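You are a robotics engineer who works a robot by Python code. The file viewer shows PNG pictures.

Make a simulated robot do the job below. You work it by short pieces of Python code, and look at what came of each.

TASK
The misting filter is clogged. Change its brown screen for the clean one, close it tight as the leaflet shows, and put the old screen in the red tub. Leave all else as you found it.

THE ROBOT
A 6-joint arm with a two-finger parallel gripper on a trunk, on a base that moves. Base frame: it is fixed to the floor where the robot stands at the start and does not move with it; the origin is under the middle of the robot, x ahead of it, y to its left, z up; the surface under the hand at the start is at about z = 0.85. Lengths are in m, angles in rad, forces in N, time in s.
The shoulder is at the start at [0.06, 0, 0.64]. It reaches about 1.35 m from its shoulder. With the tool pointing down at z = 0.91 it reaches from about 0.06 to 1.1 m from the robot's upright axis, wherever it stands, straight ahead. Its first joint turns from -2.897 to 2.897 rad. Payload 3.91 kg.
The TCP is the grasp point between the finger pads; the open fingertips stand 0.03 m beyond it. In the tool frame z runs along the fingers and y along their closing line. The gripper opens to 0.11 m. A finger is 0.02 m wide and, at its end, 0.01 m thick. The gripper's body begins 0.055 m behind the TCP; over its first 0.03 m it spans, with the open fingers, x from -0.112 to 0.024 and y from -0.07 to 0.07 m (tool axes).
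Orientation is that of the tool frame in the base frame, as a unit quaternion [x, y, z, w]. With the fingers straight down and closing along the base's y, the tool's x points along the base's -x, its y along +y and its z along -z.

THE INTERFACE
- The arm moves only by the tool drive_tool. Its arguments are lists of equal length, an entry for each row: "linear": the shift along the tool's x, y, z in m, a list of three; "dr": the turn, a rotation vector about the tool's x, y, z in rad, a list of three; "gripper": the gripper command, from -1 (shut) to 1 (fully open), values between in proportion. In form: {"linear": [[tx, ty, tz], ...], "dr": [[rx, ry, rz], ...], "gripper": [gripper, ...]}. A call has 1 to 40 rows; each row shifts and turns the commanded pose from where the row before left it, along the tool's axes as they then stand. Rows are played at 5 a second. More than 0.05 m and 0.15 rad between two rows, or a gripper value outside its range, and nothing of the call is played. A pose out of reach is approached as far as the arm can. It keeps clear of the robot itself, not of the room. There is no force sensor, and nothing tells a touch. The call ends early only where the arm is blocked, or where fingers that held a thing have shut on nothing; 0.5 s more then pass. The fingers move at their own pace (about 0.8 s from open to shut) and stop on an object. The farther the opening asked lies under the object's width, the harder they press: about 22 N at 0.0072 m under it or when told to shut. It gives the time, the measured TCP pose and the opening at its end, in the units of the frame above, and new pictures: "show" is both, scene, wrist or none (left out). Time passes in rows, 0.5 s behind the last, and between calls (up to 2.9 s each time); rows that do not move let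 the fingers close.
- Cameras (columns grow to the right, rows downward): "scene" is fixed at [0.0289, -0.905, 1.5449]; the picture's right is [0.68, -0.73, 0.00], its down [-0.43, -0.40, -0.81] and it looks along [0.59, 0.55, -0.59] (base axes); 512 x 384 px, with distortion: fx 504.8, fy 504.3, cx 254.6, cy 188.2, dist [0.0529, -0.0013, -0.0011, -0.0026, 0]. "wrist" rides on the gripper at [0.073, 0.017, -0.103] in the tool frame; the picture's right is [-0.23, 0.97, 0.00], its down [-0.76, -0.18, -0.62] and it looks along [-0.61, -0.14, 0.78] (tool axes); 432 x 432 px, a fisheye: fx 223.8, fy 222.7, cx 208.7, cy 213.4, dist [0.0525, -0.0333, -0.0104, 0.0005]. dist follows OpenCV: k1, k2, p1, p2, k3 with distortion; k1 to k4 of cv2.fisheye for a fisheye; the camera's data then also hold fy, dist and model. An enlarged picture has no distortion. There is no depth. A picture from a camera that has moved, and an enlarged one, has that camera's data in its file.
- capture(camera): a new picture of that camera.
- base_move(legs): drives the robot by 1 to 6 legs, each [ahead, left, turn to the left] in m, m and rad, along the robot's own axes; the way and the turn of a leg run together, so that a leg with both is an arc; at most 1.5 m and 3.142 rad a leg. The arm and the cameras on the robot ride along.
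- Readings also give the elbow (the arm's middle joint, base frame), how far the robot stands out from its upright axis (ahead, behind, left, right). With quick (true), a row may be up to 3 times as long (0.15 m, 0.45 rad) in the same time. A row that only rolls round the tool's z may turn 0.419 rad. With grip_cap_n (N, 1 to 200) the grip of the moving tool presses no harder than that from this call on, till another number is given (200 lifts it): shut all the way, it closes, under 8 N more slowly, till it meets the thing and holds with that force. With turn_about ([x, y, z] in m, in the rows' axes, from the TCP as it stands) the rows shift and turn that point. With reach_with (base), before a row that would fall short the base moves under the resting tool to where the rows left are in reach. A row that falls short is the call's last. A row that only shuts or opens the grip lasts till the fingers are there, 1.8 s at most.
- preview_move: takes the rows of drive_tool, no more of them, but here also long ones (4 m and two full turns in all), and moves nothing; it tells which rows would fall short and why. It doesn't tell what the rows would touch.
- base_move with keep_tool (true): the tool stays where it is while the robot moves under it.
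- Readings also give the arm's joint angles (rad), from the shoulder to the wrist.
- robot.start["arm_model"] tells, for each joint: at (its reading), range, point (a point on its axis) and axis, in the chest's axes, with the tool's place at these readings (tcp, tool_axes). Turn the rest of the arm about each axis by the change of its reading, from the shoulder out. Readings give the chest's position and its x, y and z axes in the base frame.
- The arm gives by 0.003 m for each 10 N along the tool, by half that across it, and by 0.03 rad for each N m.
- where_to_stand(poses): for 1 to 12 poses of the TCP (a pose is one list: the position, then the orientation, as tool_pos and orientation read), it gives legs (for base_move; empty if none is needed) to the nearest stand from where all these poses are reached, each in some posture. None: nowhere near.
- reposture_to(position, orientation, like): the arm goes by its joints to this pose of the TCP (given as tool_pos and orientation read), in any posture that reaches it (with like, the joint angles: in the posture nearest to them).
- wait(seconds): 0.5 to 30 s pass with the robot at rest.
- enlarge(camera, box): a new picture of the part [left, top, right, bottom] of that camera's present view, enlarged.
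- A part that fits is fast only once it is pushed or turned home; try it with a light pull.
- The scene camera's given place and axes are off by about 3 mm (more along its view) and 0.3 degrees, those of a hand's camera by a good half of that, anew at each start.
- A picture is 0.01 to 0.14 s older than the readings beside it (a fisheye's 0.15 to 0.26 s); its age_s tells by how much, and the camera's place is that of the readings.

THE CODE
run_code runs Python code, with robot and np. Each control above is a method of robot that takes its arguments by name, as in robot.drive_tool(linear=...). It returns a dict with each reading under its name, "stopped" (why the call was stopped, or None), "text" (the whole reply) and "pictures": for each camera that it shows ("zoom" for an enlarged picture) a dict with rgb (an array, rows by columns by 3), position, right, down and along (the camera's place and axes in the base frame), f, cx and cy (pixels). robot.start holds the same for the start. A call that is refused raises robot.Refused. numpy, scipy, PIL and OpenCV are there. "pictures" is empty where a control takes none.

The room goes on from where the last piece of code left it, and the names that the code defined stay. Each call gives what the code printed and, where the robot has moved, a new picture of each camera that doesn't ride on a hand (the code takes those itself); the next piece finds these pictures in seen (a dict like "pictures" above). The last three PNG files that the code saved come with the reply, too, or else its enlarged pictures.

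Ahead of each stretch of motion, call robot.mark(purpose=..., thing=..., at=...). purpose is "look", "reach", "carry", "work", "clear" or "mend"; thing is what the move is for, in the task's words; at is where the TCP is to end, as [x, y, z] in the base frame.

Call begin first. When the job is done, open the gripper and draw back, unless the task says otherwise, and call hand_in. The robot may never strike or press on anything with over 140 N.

Request:
begin()

```text
The code runs in /workdir/runs/start0.
time_s: 0.0
tool_pos: [0.6268, -0.3152, 1.1904]
orientation: [0.0, 1.0, 0.001, -0.001]
grip_width: 0.1101
joint angles: [0.51, 0.134, 0.0, 1.192, 0.0, 1.813, -0.51]
elbow: [0.1695, -0.0585, 1.2217]
robot x, y, heading: [-0.0042, -0.0022, 0.002]
stands out: [0.742, 0.305, 0.305, 0.386]
chest position: [0.0622, -0.0009, 0.6385]
chest axes: [[1.0, 0.0, -0.0032], [0.0, 1.0, 0.0013], [0.0032, -0.0013, 1.0]]
at 0 s; pictures: scene
```

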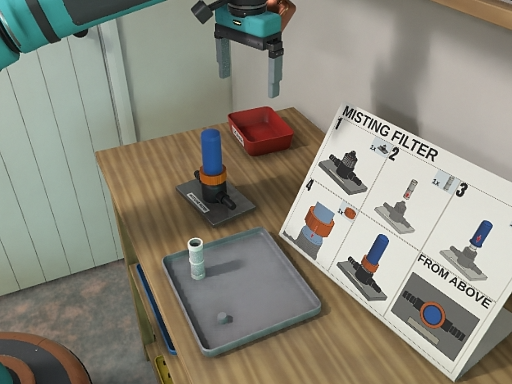

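```python
from PIL import Image
print(robot.start.keys())
print(robot.start['arm_model'])
def save(p,name):
    Image.fromarray(np.asarray(p['rgb']).astype(np.uint8)).save(name)
r=robot.enlarge(camera='scene',box=[275,100,512,384]); save(r['pictures']['zoom'],'leaf.png')
print({k:v for k,v in r['pictures']['zoom'].items() if k!='rgb'}, r['pictures']['zoom']['rgb'].shape)
r=robot.enlarge(camera='scene',box=[160,115,280,235]); save(r['pictures']['zoom'],'filt.png')
r=robot.enlarge(camera='scene',box=[155,220,330,365]); save(r['pictures']['zoom'],'tray.png')
```

```text
dict_keys(['stopped', 'text', 'time_s', 'tool_pos', 'orientation', 'grip_width', 'joint angles', 'elbow', 'robot x, y, heading', 'stands out', 'chest position', 'chest axes', 'pictures', 'arm_model'])
{'at': [0.50981, 0.13369, 0.0, 1.19154, 0.00087, 1.81427, -0.50964], 'range': [[-2.86234, 2.86234], [-1.46608, 2.05949], [0.0, 0.0], [0.03491, 2.56563], [-2.86234, 2.86234], [-2.00713, 2.00713], [-3.00197, 3.00197]], 'point': [[-0.0016, 0.0006, -0.1493], [-0.0021, 0.0008, 0.0007], [0.018, -0.0105, 0.177], [0.105, -0.0594, 0.5825], [0.2432, -0.1366, 0.6705], [0.5579, -0.3127, 0.7622], [0.5583, -0.3128, 0.6922]], 'axis': [[0.0032, -0.0013, -1.0], [0.488, 0.8729, 0.0005], [0.0, 0.0, 0.0], [0.488, 0.8729, 0.0005], [0.8459, -0.473, 0.2465], [0.4878, 0.873, 0.0013], [0.0055, -0.0016, -1.0]], 'slides': [False, False, False, False, False, False, False], 'tcp': [0.559, -0.313, 0.5572], 'tool_axes': [[-1.0, 0.0, -0.0055], [0.0, 1.0, -0.0016], [0.0055, -0.0016, -1.0]]}
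{'position': array([ 0.0289, -0.905 ,  1.5449]), 'right': array([ 0.6819, -0.7314,  0.    ]), 'down': array([-0.4302, -0.4011, -0.8087]), 'along': array([ 0.5915,  0.5515, -0.5882]), 'f': 685.2, 'cx': 156.9, 'cy': 119.5, 'age_s': 0.032} (384, 512, 3)
at 0 s; pictures: leaf.png, filt.png, tray.png
```

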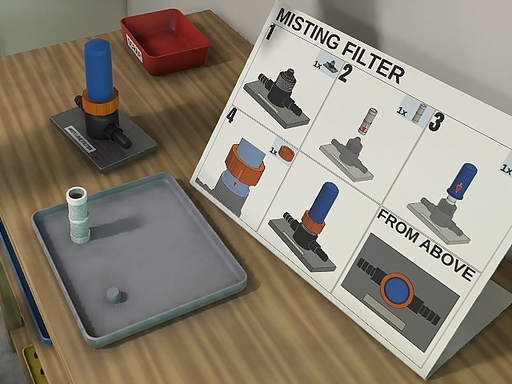

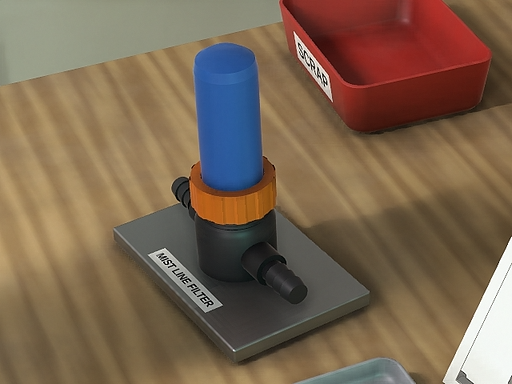

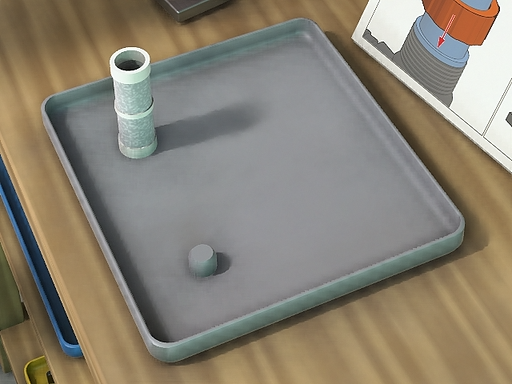

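```python
def zoom(box,name,cam='scene',up=2):
    r=robot.enlarge(camera=cam,box=box); p=r['pictures']['zoom']
    im=Image.fromarray(np.asarray(p['rgb']).astype(np.uint8))
    im.resize((im.width*up,im.height*up),Image.LANCZOS).save(name)
    return p
z=zoom([305,110,405,210],'a.png')
z=zoom([365,145,512,280],'b.png')
z=zoom([275,175,375,275],'c.png')
```

```text
at 0 s; pictures: a.png, b.png, c.png
```

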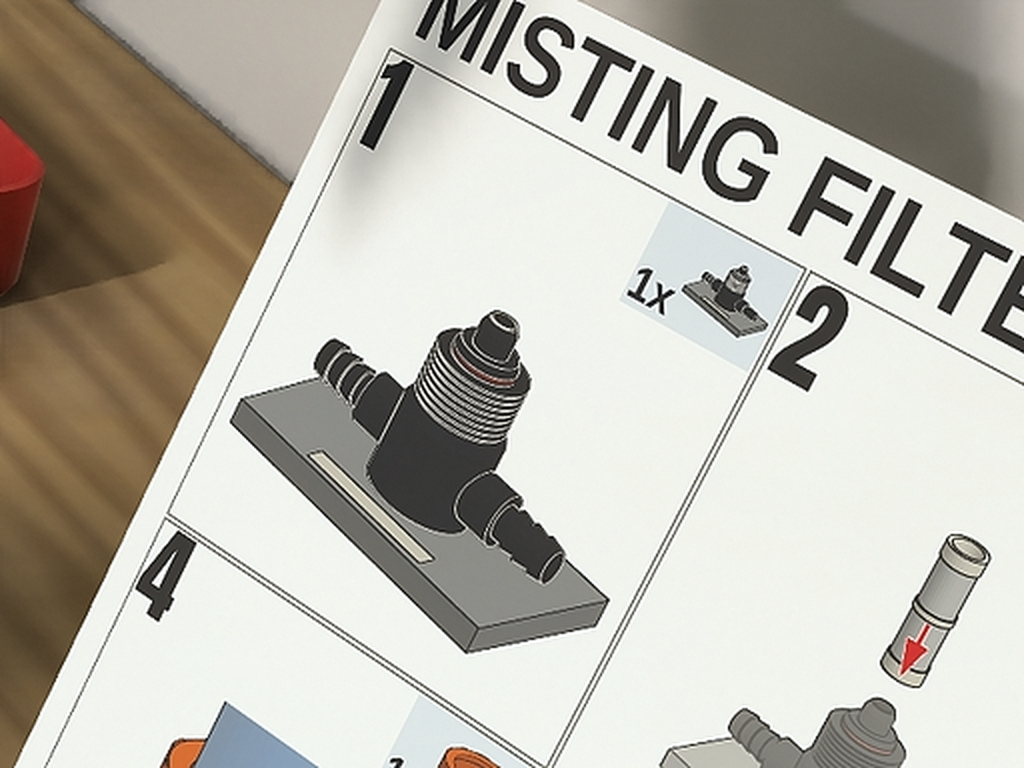

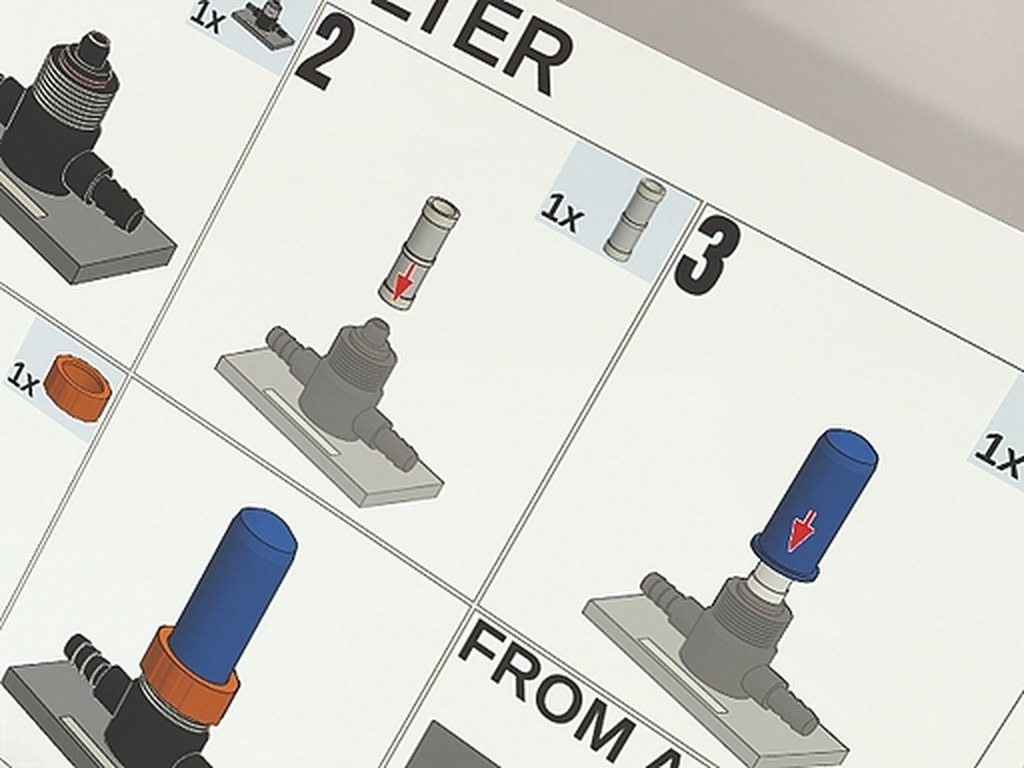

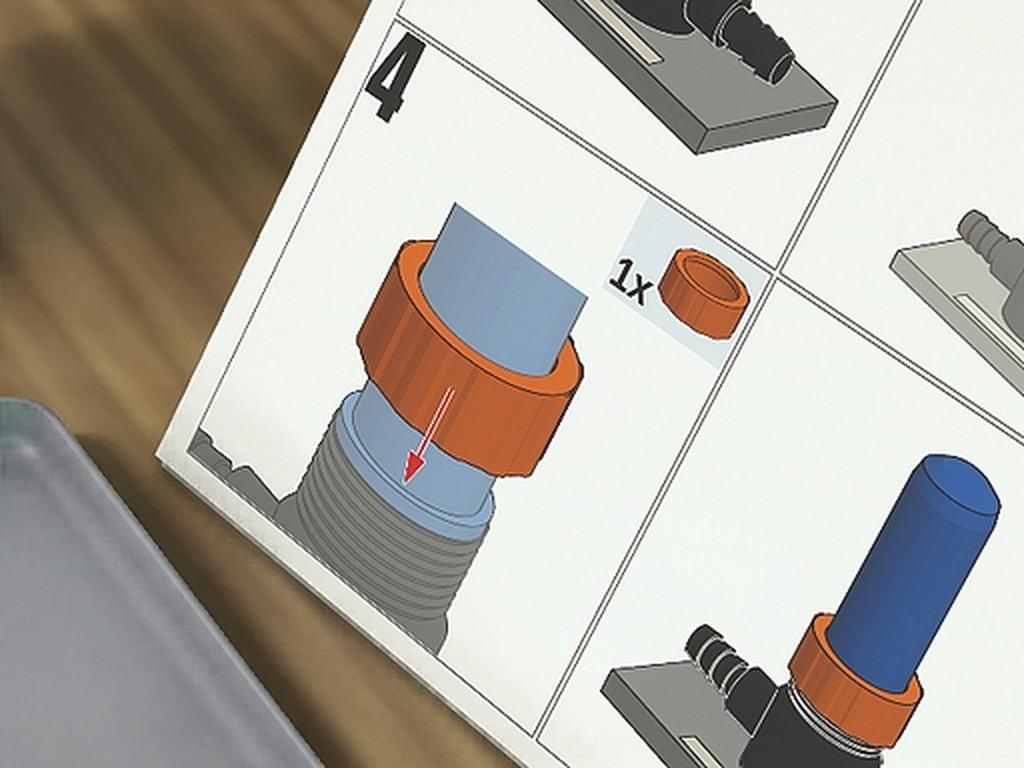

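```python
z=zoom([325,215,425,315],'a.png')
z=zoom([385,245,505,365],'b.png')
r=robot.capture(camera='wrist'); w0=r['pictures']['wrist']; 
Image.fromarray(w0['rgb']).resize((864,864),Image.LANCZOS).save('c.png')
print({k:v for k,v in w0.items() if k!='rgb'})
```

```text
{'position': array([ 0.5543, -0.2995,  1.2949]), 'right': array([ 2.272e-01,  9.739e-01, -1.000e-04]), 'down': array([ 0.7628, -0.178 ,  0.6216]), 'along': array([ 0.6054, -0.1412, -0.7834]), 'f': 223.8, 'cx': 208.7, 'cy': 213.4, 'fy': 222.7, 'dist': array([ 0.0525, -0.0333, -0.0104,  0.0005]), 'model': 'fisheye', 'age_s': 0.235}
at 0 s; pictures: a.png, b.png, c.png
```

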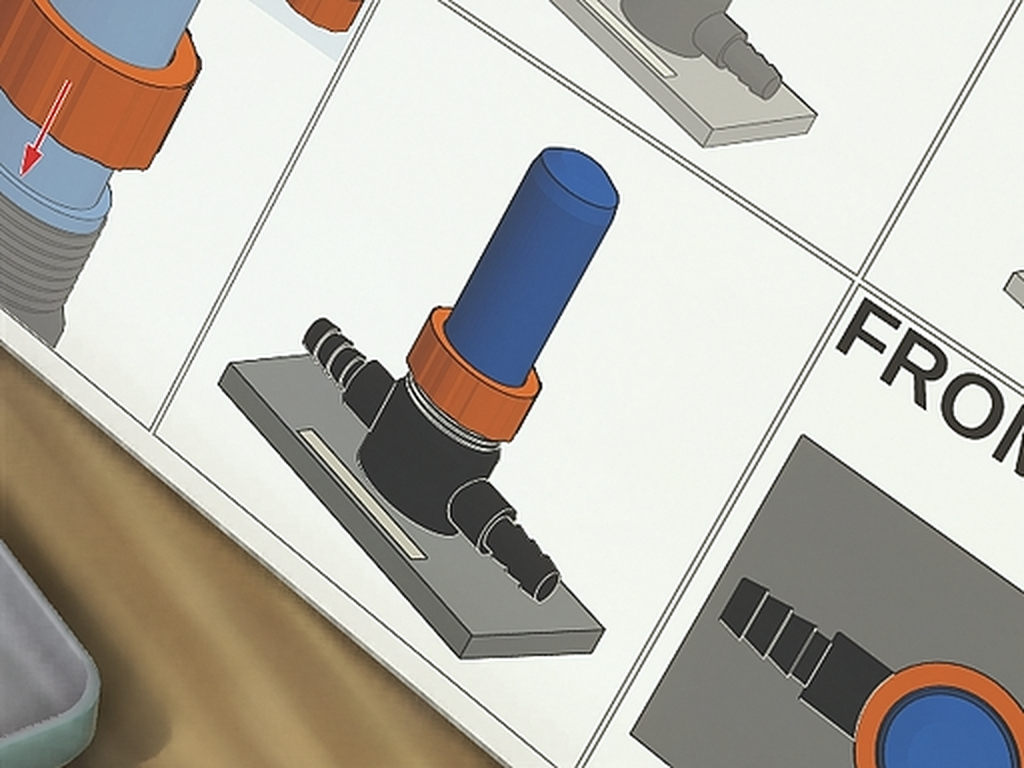

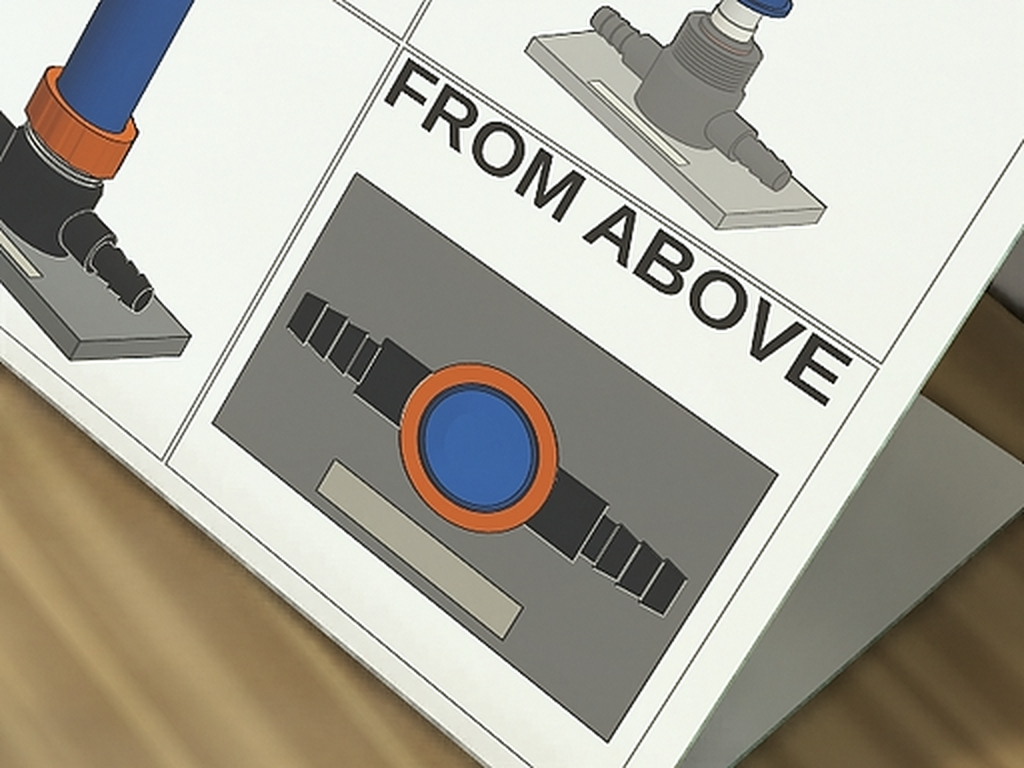

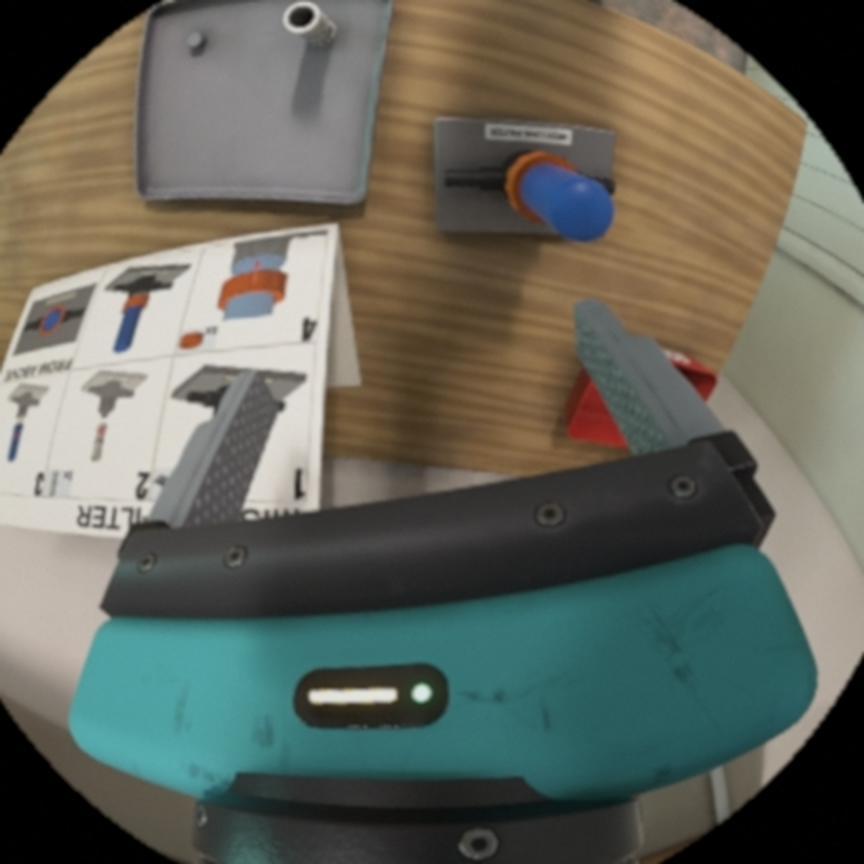

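```python
import cv2
from scipy.spatial.transform import Rotation as Rot
def ray(p,u,v):
    # direction in base frame of pixel u,v in picture p
    f=p['f']; fy=p.get('fy',f)
    if p.get('dist') is not None and p.get('model')=='fisheye':
        K=np.array([[f,0,p['cx']],[0,fy,p['cy']],[0,0,1]])
        x,y=cv2.fisheye.undistortPoints(np.array([[[u,v]]],float),K,np.array(p['dist'],float).reshape(4,1)).ravel()
    elif p.get('dist') is not None:
        K=np.array([[f,0,p['cx']],[0,fy,p['cy']],[0,0,1]])
        x,y=cv2.undistortPoints(np.array([[[u,v]]],float),K,np.array(p['dist'],float)).ravel()
    else:
        x,y=(u-p['cx'])/f,(v-p['cy'])/fy
    d=x*np.array(p['right'])+y*np.array(p['down'])+np.array(p['along'])
    return d/np.linalg.norm(d)
def proj(p,P):
    P=np.atleast_2d(P)-np.array(p['position'])
    X=np.stack([P@np.array(p['right']),P@np.array(p['down']),P@np.array(p['along'])],1)
    f=p['f']; fy=p.get('fy',f)
    K=np.array([[f,0,p['cx']],[0,fy,p['cy']],[0,0,1]])
    if p.get('dist') is not None and p.get('model')=='fisheye':
        return cv2.fisheye.projectPoints(X.reshape(-1,1,3),np.zeros(3),np.zeros(3),K,np.array(p['dist'],float).reshape(4,1))[0].reshape(-1,2)
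    elif p.get('dist') is not None:
        return cv2.projectPoints(X.reshape(-1,1,3),np.zeros(3),np.zeros(3),K,np.array(p['dist'],float))[0].reshape(-1,2)
    return np.stack([f*X[:,0]/X[:,2]+p['cx'],fy*X[:,1]/X[:,2]+p['cy']],1)
def onz(p,u,v,z):
    d=ray(p,u,v); o=np.array(p['position']); return o+d*(z-o[2])/d[2]
def tri(obs):
    A=np.zeros((3,3));b=np.zeros(3)
    for p,u,v in obs:
        d=ray(p,u,v);o=np.array(p['position']);M=np.eye(3)-np.outer(d,d);A+=M;b+=M@o
    X=np.linalg.solve(A,b)
    return X,[np.linalg.norm(np.cross(X-np.array(p['position']),ray(p,u,v))) for p,u,v in obs]
s0=robot.start['pictures']['scene']; print({k:v for k,v in s0.items() if k!='rgb'})
zg=zoom([180,0,320,105],'a.png')
zs=zoom([165,120,265,230],'b.png')
zw=zoom([205,45,325,135],'c.png',cam='wrist')
for z in (zg,zs,zw): print({k:v for k,v in z.items() if k!='rgb'},z['rgb'].shape)
```

```text
{'position': array([ 0.0289, -0.905 ,  1.5449]), 'right': array([ 0.6819, -0.7314,  0.    ]), 'down': array([-0.4302, -0.4011, -0.8087]), 'along': array([ 0.5915,  0.5515, -0.5882]), 'f': 504.8, 'cx': 254.6, 'cy': 188.2, 'fy': 504.3, 'dist': array([ 0.0529, -0.0013, -0.0011, -0.0026,  0.    ]), 'model': 'radial', 'age_s': 0.032}
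{'position': array([ 0.0289, -0.905 ,  1.5449]), 'right': array([ 0.6819, -0.7314,  0.    ]), 'down': array([-0.4302, -0.4011, -0.8087]), 'along': array([ 0.5915,  0.5515, -0.5882]), 'f': 1851.3, 'cx': 272.4, 'cy': 686.5, 'age_s': 0.032} (384, 512, 3)
{'position': array([ 0.0289, -0.905 ,  1.5449]), 'right': array([ 0.6819, -0.7314,  0.    ]), 'down': array([-0.4302, -0.4011, -0.8087]), 'along': array([ 0.5915,  0.5515, -0.5882]), 'f': 1761.9, 'cx': 393.7, 'cy': 237.8, 'age_s': 0.032} (384, 512, 3)
{'position': array([ 0.5543, -0.2995,  1.2949]), 'right': array([ 2.272e-01,  9.739e-01, -1.000e-04]), 'down': array([ 0.7628, -0.178 ,  0.6216]), 'along': array([ 0.6054, -0.1412, -0.7834]), 'f': 584.1, 'cx': 11.6, 'cy': 628.1, 'age_s': 0.235} (432, 432, 3)
at 0 s; pictures: a.png, b.png, c.png
```

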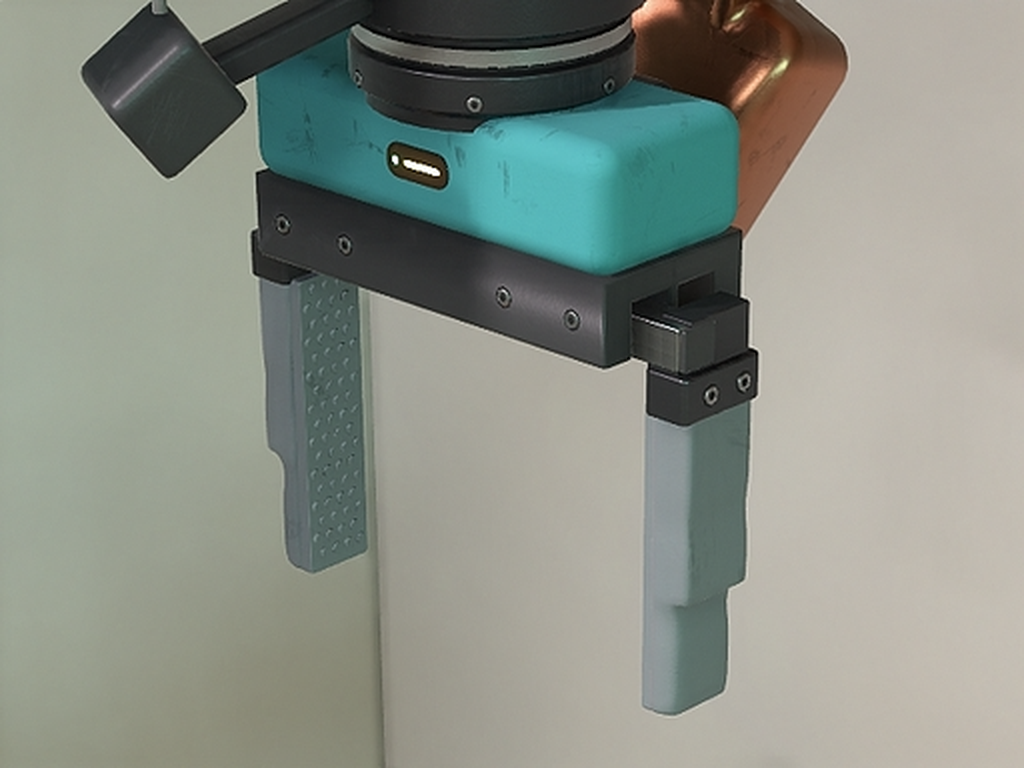

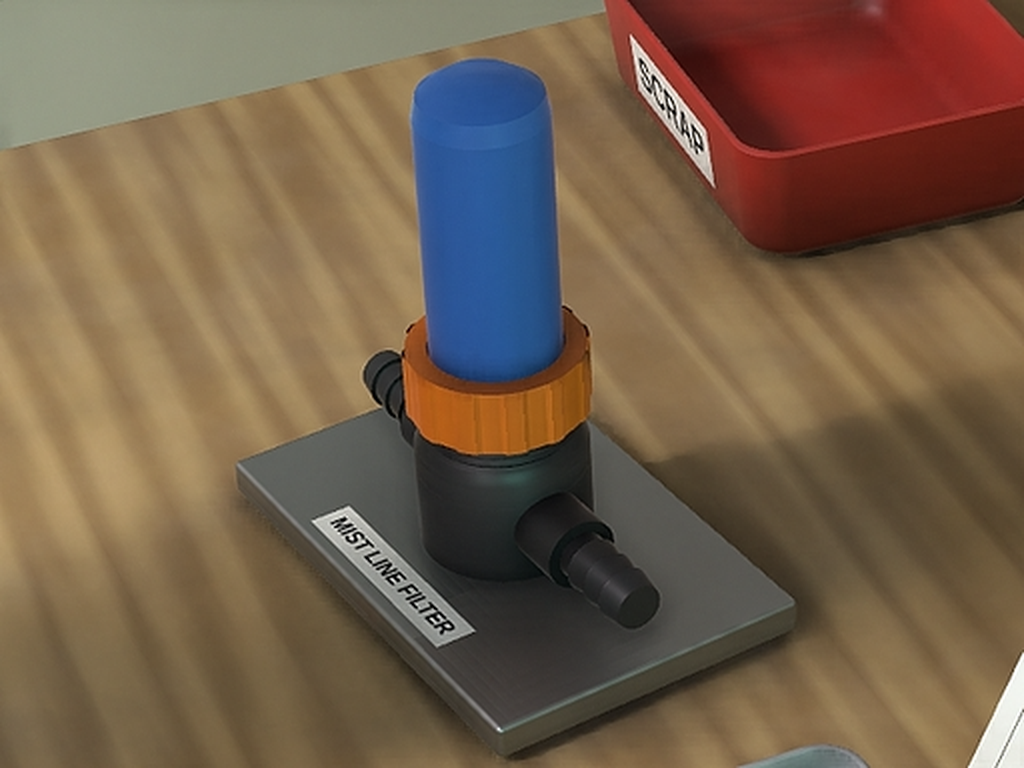

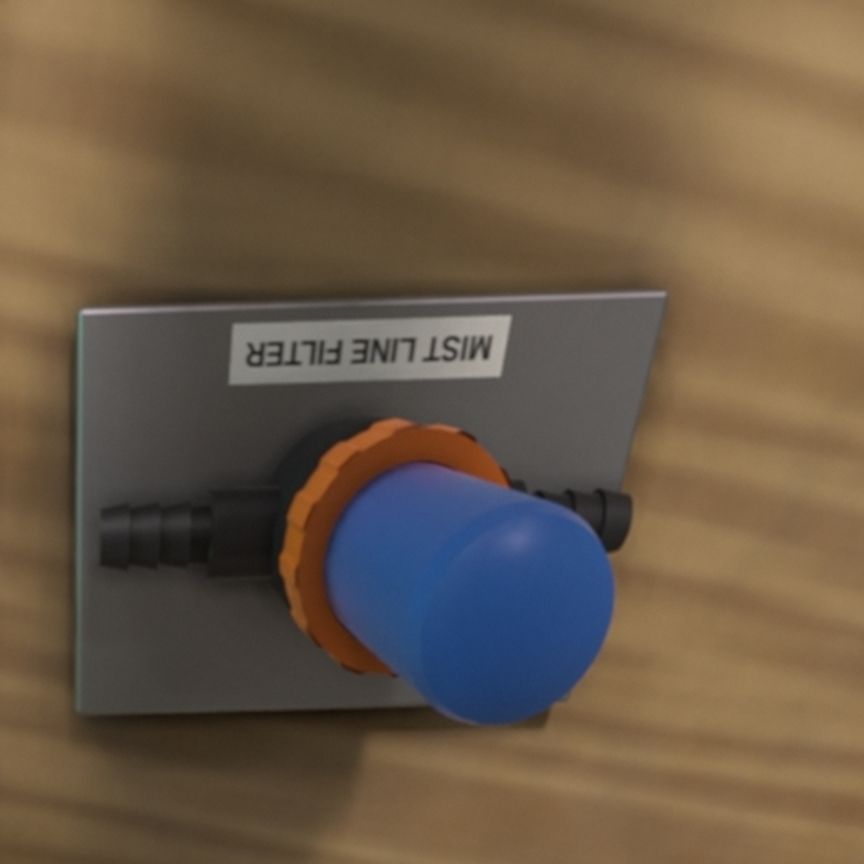

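```python
def h(u,v): return ((u+.5)/2-.5,(v+.5)/2-.5)
# plate corners
print('front-right',tri([(zs,*h(502,731)),(zw,*h(83,312))]))
print('front-left',tri([(zs,*h(237,463)),(zw,*h(666,293))]))
print('back-right',tri([(zs,*h(794,600)),(zw,*h(79,712))]))
print('label1',tri([(zs,*h(437,647)),(zw,*h(233,323))]))
print('label2',tri([(zs,*h(475,630)),(zw,*h(229,385))]))
print('label3',tri([(zs,*h(312,520)),(zw,*h(512,315))]))
print('label4',tri([(zs,*h(347,505)),(zw,*h(501,376))]))
print('nut top ctr',tri([(zs,*h(496,340)),(zw,*h(411,548))]))
print('bowl top ctr',tri([(zs,*h(480,90)),(zw,*h(520,615))]))
print('barb end',tri([(zs,*h(638,606)),(zw,*h(101,537))]))
```

```text
front-right (array([ 0.55864201, -0.28583495,  0.86122177]), [np.float64(0.005837122396753338), np.float64(0.005837122396753174)])
front-left (array([ 0.59138916, -0.1245081 ,  0.86517015]), [np.float64(0.005491850570361619), np.float64(0.005491850570361443)])
back-right (array([ 0.66423034, -0.30781393,  0.86087366]), [np.float64(0.00561298914329416), np.float64(0.005612989143294151)])
label1 (array([ 0.57067429, -0.24432561,  0.86401604]), [np.float64(0.005661840207838307), np.float64(0.005661840207838282)])
label2 (array([ 0.58457202, -0.24690748,  0.86380631]), [np.float64(0.005391101483078429), np.float64(0.0053911014830785725)])
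label3 (array([ 0.58684335, -0.16696763,  0.86538204]), [np.float64(0.005790796920239887), np.float64(0.005790796920239819)])
label4 (array([ 0.60030243, -0.16923878,  0.86500537]), [np.float64(0.005364736986040443), np.float64(0.0053647369860404335)])
nut top ctr (array([ 0.62658781, -0.21470732,  0.93656081]), [np.float64(0.0068138465131735776), np.float64(0.0068138465131735455)])
bowl top ctr (array([ 0.62654988, -0.21508644,  1.02555395]), [np.float64(0.006197188000123599), np.float64(0.006197188000123877)])
barb end (array([ 0.61202541, -0.29135271,  0.88044985]), [np.float64(0.00551680555251763), np.float64(0.0055168055525173666)])
at 0 s; pictures: none, as the robot has not moved
```

```python
from PIL import ImageDraw
def pose(r): return np.array(r['tool_pos']),Rot.from_quat(r['orientation'])
P0,R0=pose(robot.start)
def fingerpts(P,R,w):
    pts=[]
    for s in (1,-1):
        for x in (0.01,-0.01):
            for t in (0,0.01):
                pts.append([x,s*(w/2+t),0.03])
    return P+R.apply(np.array(pts))
def overlay(p,pts,name,up=2,lines=None,col=(255,0,0)):
    im=Image.fromarray(np.asarray(p['rgb']).astype(np.uint8)); im=im.resize((im.width*up,im.height*up),Image.LANCZOS)
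    d=ImageDraw.Draw(im)
    if pts is not None and len(pts):
      for u,v in proj(p,np.array(pts)):
        u,v=(u+.5)*up-.5,(v+.5)*up-.5
        d.ellipse([u-2,v-2,u+2,v+2],fill=col)
    for L in (lines or []):
        q=(proj(p,np.array(L))+.5)*up-.5
        d.line([tuple(a) for a in q],fill=(0,255,0),width=1)
    im.save(name)
zf=zoom([205,45,295,105],'a.png')
overlay(zf,fingerpts(P0,R0,0.1101),'a.png')
zw1=zoom([80,170,170,270],'b.png',cam='wrist'); overlay(zw1,fingerpts(P0,R0,0.1101),'b.png')
zw2=zoom([270,135,370,235],'c.png',cam='wrist'); overlay(zw2,fingerpts(P0,R0,0.1101),'c.png')
```

```text
at 0 s; pictures: a.png, b.png, c.png
```

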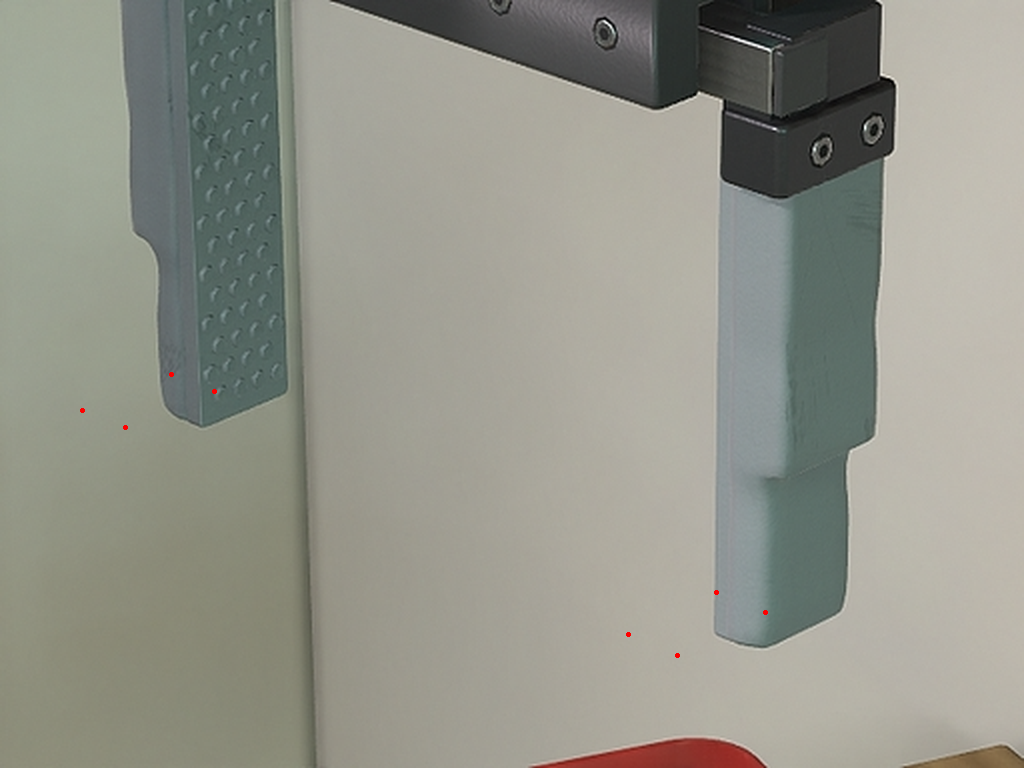

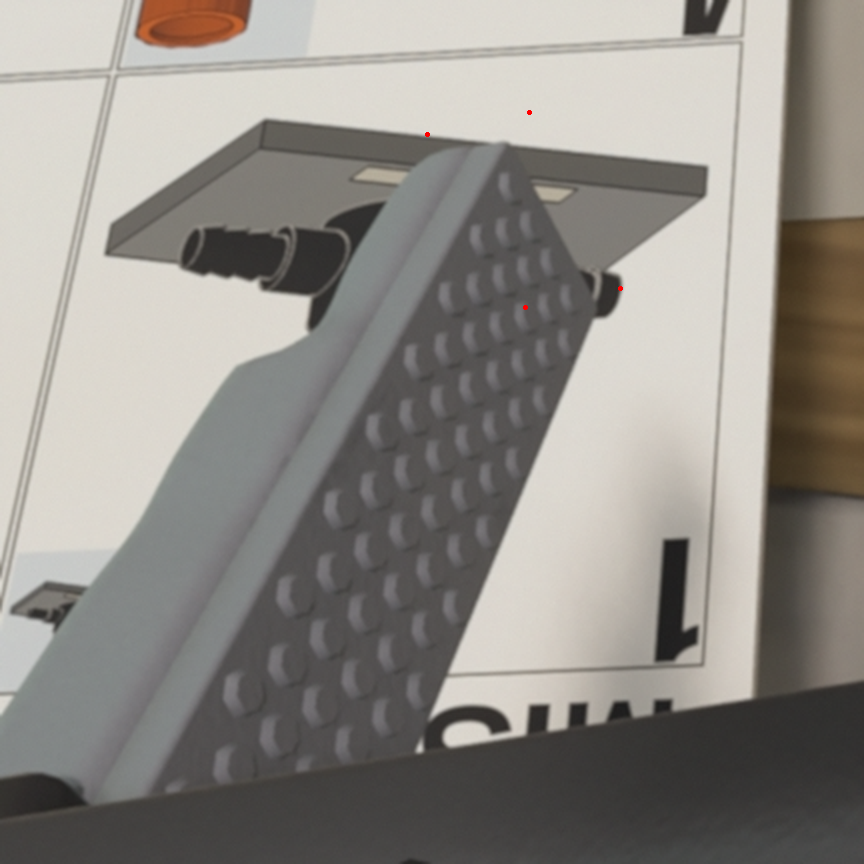

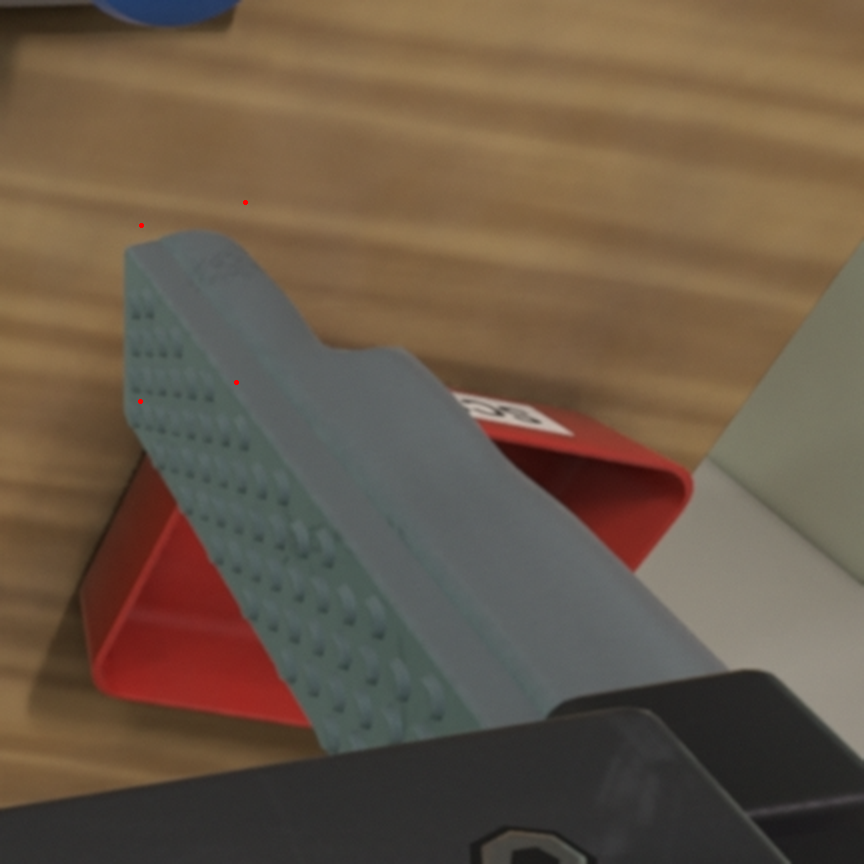

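```python
zl1=zoom([270,165,380,275],'a.png')
zl2=zoom([60,95,190,225],'b.png',cam='wrist')
zt2=zoom([60,0,200,110],'c.png',cam='wrist')
```

```text
at 0 s; pictures: a.png, b.png, c.png
```

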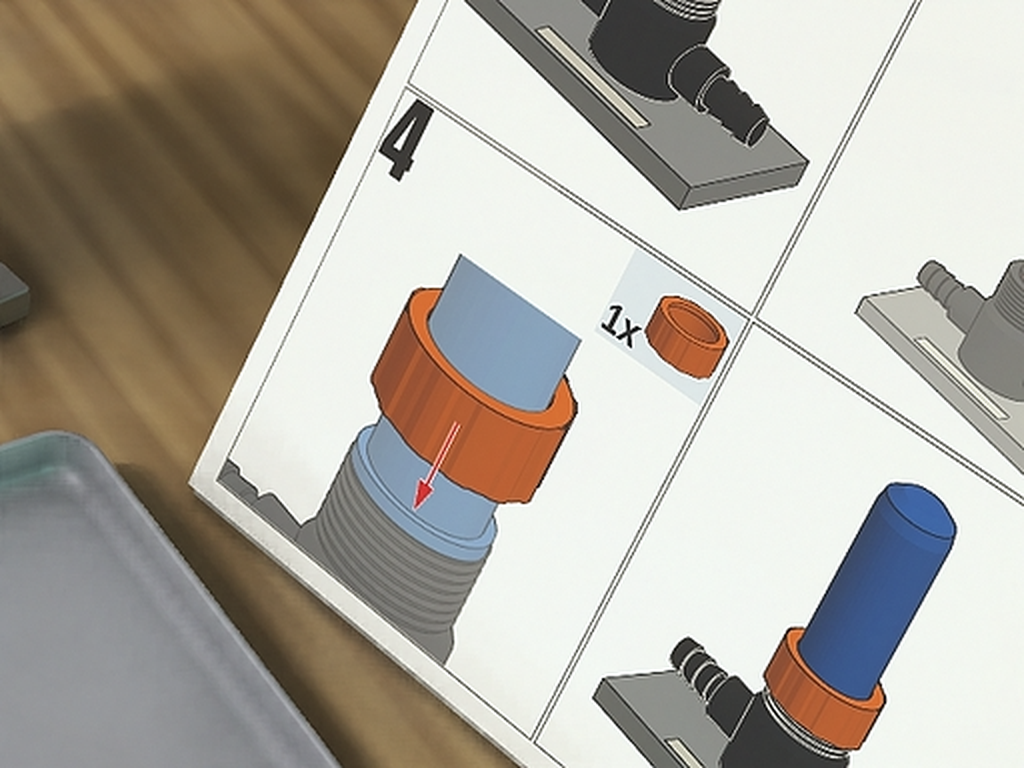

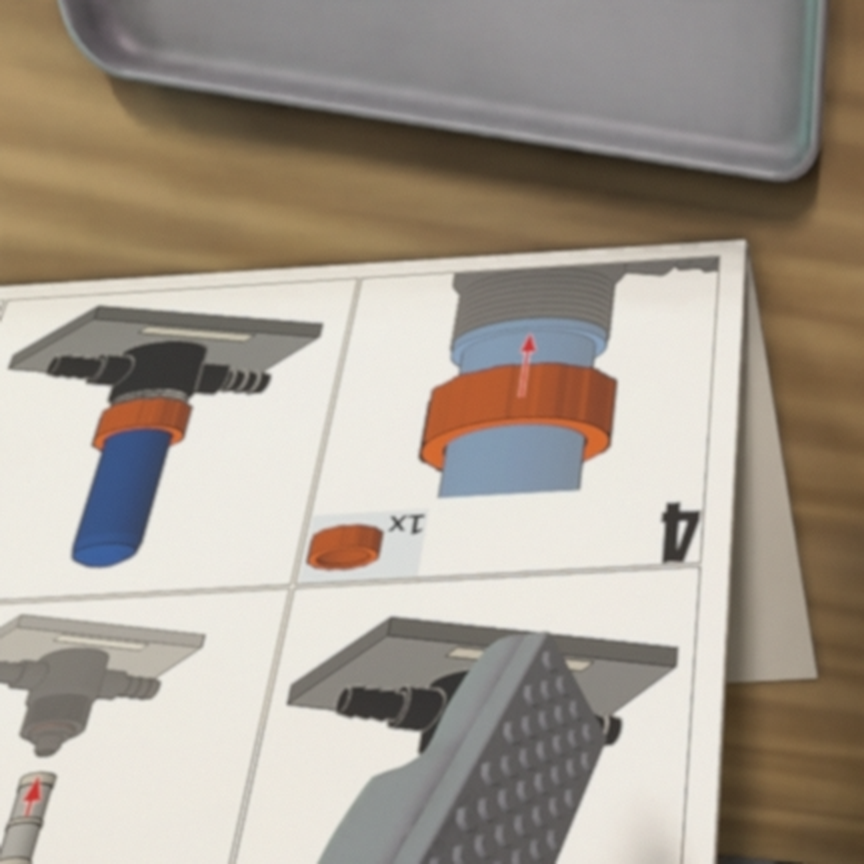

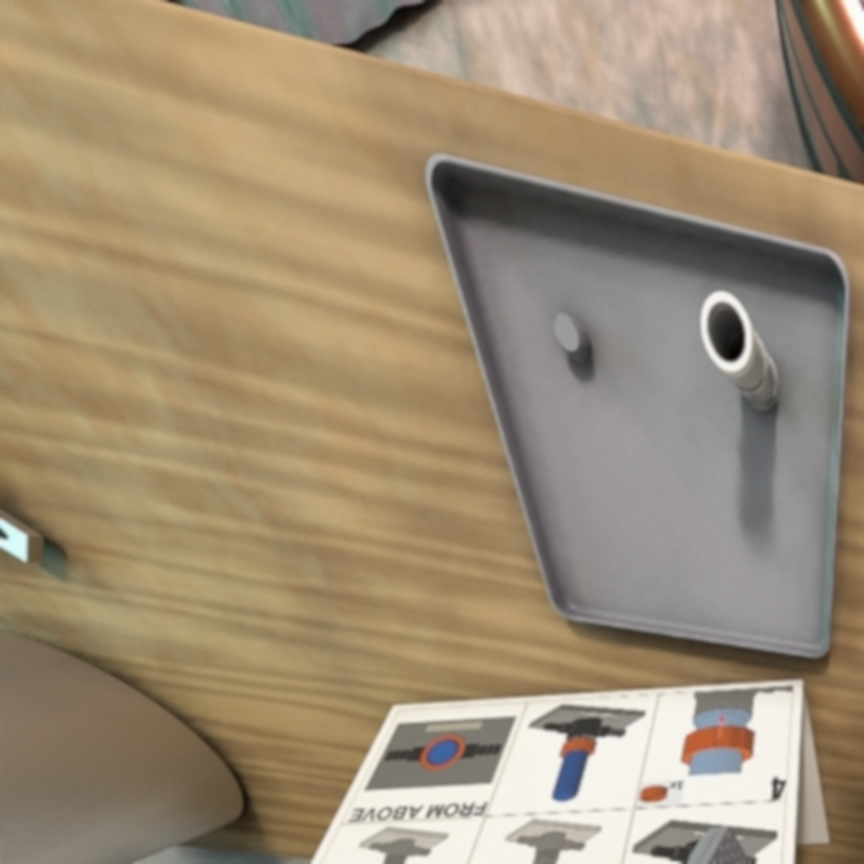

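```python
zc1=zoom([160,232,270,330],'a.png')
zc2=zoom([90,0,175,35],'b.png',cam='wrist')
zb=zoom([215,95,315,165],'c.png')
```

```text
at 0 s; pictures: a.png, b.png, c.png
```

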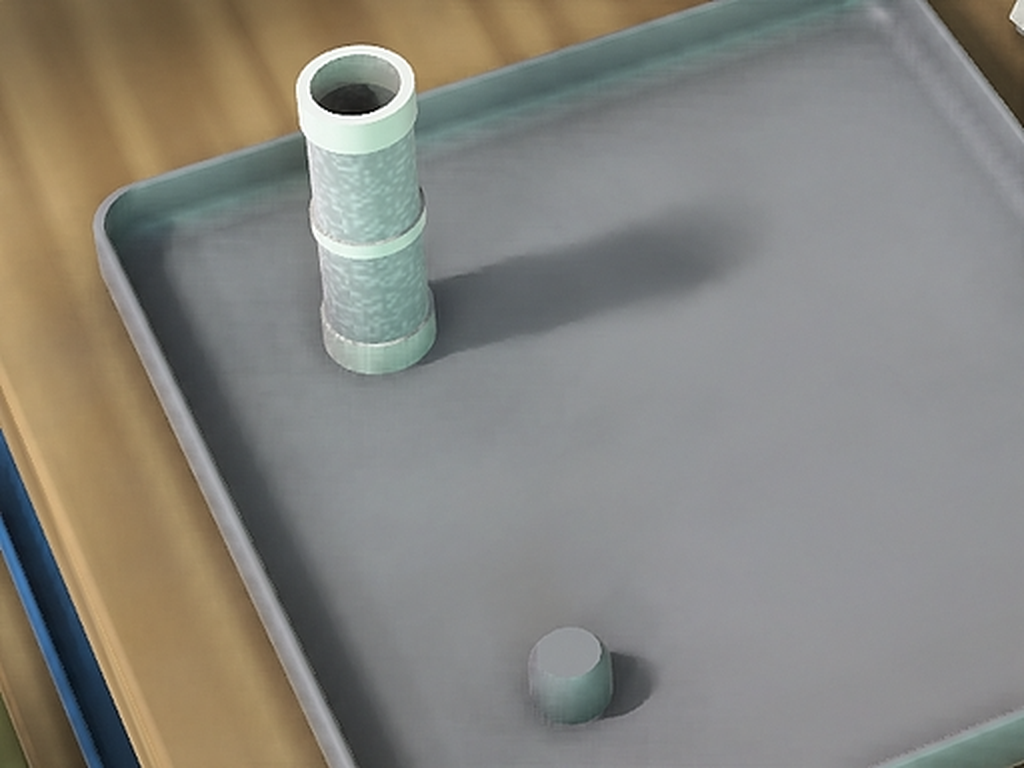

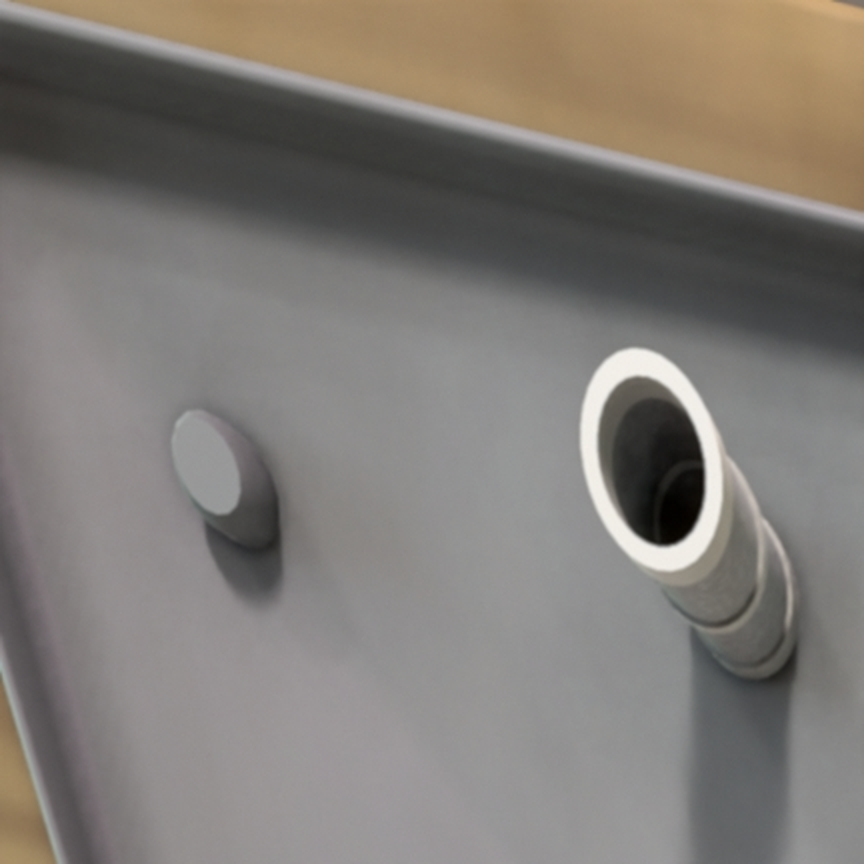

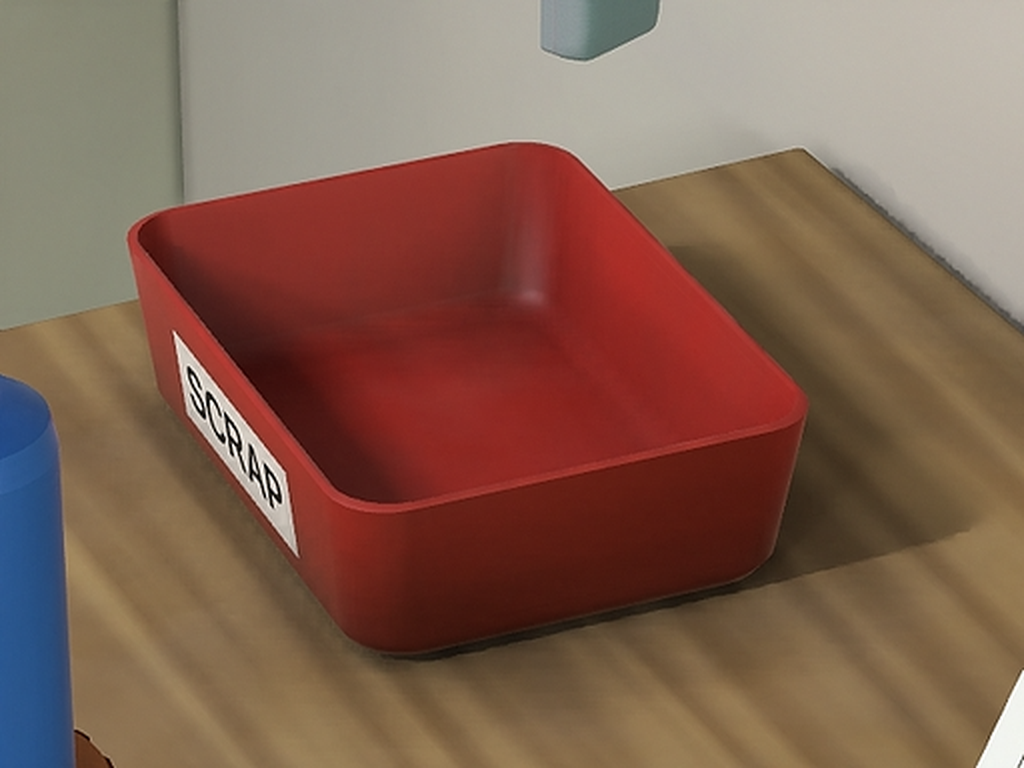

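```python
from scipy.optimize import least_squares
np.set_printoptions(precision=4,suppress=True,linewidth=150)
CAL=np.zeros(15)
def is_scene(p): return np.linalg.norm(np.array(p['position'])-s0['position'])<1e-3
def cor(p,c=None):
    c=CAL if c is None else c
    e=c[0:6] if is_scene(p) else c[6:12]
    M=np.stack([p['right'],p['down'],p['along']],1)
    q={k:v for k,v in p.items()}
    q['position']=np.array(p['position'])+M@e[:3]
    M2=M@Rot.from_rotvec(e[3:]).as_matrix()
    q['right'],q['down'],q['along']=M2.T
    return q
LM={} # name -> list of (pic,u,v,sigma in px of the zoomed picture)
def add(n,p,u,v,s=1.0): LM.setdefault(n,[]).append((p,*h(u,v),s))
add('l1',zs,437,647);add('l1',zw,233,323)
add('l2',zs,475,630);add('l2',zw,229,385)
add('l3',zs,312,520);add('l3',zw,512,315)
add('l4',zs,347,505);add('l4',zw,501,376)
add('barb',zs,638,606,1.5);add('barb',zw,101,537,1.5)
add('pfr',zs,502,731,2);add('pfr',zw,83,312,2)
add('pfl',zs,237,463,2);add('pfl',zw,666,293,2)
add('pbr',zs,794,600,2);add('pbr',zw,79,712,2)
add('x1',zl1,752,319);add('x1',zl2,293,586)
add('x0',zl1,408,87);add('x0',zl2,699,565)
add('x2',zl1,535,738);add('x2',zl2,359,279)
add('arr',zl1,415,510);add('arr',zl2,530,333)
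add('bl1',zl1,461,255);add('bl1',zl2,580,489)
add('bl2',zl1,581,341);add('bl2',zl2,438,497)
add('lc',zl1,189,484,1.5);add('lc',zl2,746,240,1.5)
add('scr',zc1,356,84);add('scr',zc2,652,460)
add('peg',zc1,569,653);add('peg',zc2,206,462)
FO=[] # finger obs: (pic,P,R,w,side,xsign,u,v,s)
def addf(p,P,R,w,side,xs,u,v,s=1.5): FO.append((p,P,R,w,side,xs,*h(u,v),s))
addf(zf,P0,R0,.1101,1,1,201,427);addf(zf,P0,R0,.1101,1,-1,288,393);addf(zf,P0,R0,.1101,-1,1,714,635,2)
addf(zw1,P0,R0,.1101,-1,1,507,141,3);addf(zw1,P0,R0,.1101,-1,-1,597,312,3)
addf(zw2,P0,R0,.1101,1,1,126,246,3);addf(zw2,P0,R0,.1101,1,-1,126,416,3)
def fit(verbose=True):
    global CAL,X
    names=[n for n in LM if len(LM[n])>1]
    x0=np.concatenate([CAL]+[tri([(cor(p),u,v) for p,u,v,s in LM[n]])[0] for n in names])
    sig=np.array([.003,.003,.005,.0052,.0052,.0052,.0018,.0018,.003,.003,.003,.003,.0007,.0004,.0007])
    def res(x):
        c=x[:15]; r=[c/sig]; Xs={n:x[15+3*i:18+3*i] for i,n in enumerate(names)}
        for n in names:
            for p,u,v,s in LM[n]: r.append((proj(cor(p,c),Xs[n])[0]-[u,v])/s)
        for p,P,R,w,side,xs,u,v,s in FO:
            Q=P+R.apply([xs*(0.01+c[13]),side*(w/2+c[12]),0.03+c[14]])
            r.append((proj(cor(p,c),Q)[0]-[u,v])/s)
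        zz=np.array([Xs[n][2] for n in ('l1','l2','l3','l4')]); r.append((zz-zz.mean())/0.0002)
        zz=np.array([Xs[n][2] for n in ('pfr','pfl','pbr')]); r.append((zz-zz.mean())/0.0005)
        r.append([(Xs['x0'][2]-Xs['x1'][2])/0.0002])
        return np.concatenate(r)
    o=least_squares(res,x0,x_scale=0.001)
    CAL=o.x[:15]; X={n:o.x[15+3*i:18+3*i] for i,n in enumerate(names)}
    C=np.linalg.inv(o.jac.T@o.jac); sd=np.sqrt(np.diag(C))
    if verbose:
        print('chi2',2*o.cost,'n',len(o.fun)-len(o.x)); print('CAL',CAL); print('sd ',sd[:15])
        for i,n in enumerate(names): print(n,X[n],sd[15+3*i:18+3*i])
    return o
o=fit()
print(o.fun)
```

```text
chi2 13.314992621038373 n 39
CAL [-0.0056 -0.0004  0.001  -0.0001 -0.008   0.0023  0.0014 -0.0017 -0.0009  0.0008  0.0025 -0.0002  0.0006 -0.0002 -0.0001]
sd  [0.002  0.0023 0.0045 0.0025 0.0022 0.0024 0.0005 0.0006 0.0011 0.0025 0.0024 0.0023 0.0004 0.0002 0.0007]
l1 [ 0.5647 -0.238   0.8648] [0.001  0.0011 0.0022]
l2 [ 0.5786 -0.2407  0.8648] [0.001  0.0011 0.0022]
l3 [ 0.581  -0.1599  0.8648] [0.001  0.0014 0.0022]
l4 [ 0.5945 -0.1624  0.8648] [0.0011 0.0014 0.0022]
barb [ 0.6058 -0.2853  0.8823] [0.0012 0.0011 0.0025]
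pfr [ 0.5525 -0.2798  0.8631] [0.0012 0.0013 0.0025]
pfl [ 0.586  -0.1164  0.8632] [0.0013 0.002  0.0025]
pbr [ 0.6575 -0.3016  0.8632] [0.0016 0.0013 0.0025]
x1 [ 0.6727 -0.5456  0.9738] [0.001  0.0013 0.0015]
x0 [ 0.6954 -0.4149  0.9738] [0.001  0.0008 0.0015]
x2 [ 0.6082 -0.5349  0.8619] [0.0012 0.0013 0.0022]
arr [ 0.6347 -0.4714  0.8878] [0.0011 0.0011 0.002 ]
bl1 [ 0.6727 -0.4532  0.9464] [0.001  0.001  0.0017]
bl2 [ 0.6644 -0.5003  0.9466] [0.001  0.0011 0.0017]
lc [ 0.629  -0.3937  0.8547] [0.0013 0.0012 0.0025]
scr [ 0.4411 -0.3574  0.9342] [0.0011 0.0008 0.0017]
peg [ 0.3974 -0.4691  0.8672] [0.0014 0.0012 0.002 ]
[-1.8767 -0.1336  0.2046 -0.02   -1.5317  0.4507  0.7676 -0.9585 -0.2894  0.2616  0.8337 -0.0712  0.8169 -0.4308 -0.1729 -0.1038 -0.1025 -0.097
  0.0316  0.4549 -0.095   0.1677 -0.3133 -0.2025  0.1403 -0.0217  0.1531  0.7462  0.1166  0.3698 -0.3754 -0.041   0.0058 -0.0185  0.0308 -0.2982
 -0.3886 -0.3423  0.0798  0.2027  0.3181  0.2114  0.0039 -0.091   0.2436  0.0811  0.166   0.0979  0.0354  0.1078 -0.129   0.0566 -0.187  -0.0596
 -0.1207 -0.1816  0.0877 -0.0903  0.2524 -0.0898  0.0428 -0.0418  0.1158 -0.2146  0.1304 -0.0849  0.2851  0.0049 -0.0032  0.0019 -0.007  -0.1315
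  0.044  -0.0655  0.147  -0.1976 -0.0098 -0.085   0.1029 -0.0532  0.0029 -0.0271  0.0392  0.0469  0.2754  0.0045 -0.5514 -0.3785  0.0468  0.0231
 -0.5446  0.1427 -0.6059  0.0247  0.2957  0.0234  0.399  -0.0233 -0.0196  0.0325  0.0104 -0.1246  0.0648  0.0597 -0.0411]
at 0 s; pictures: none, as the robot has not moved
```

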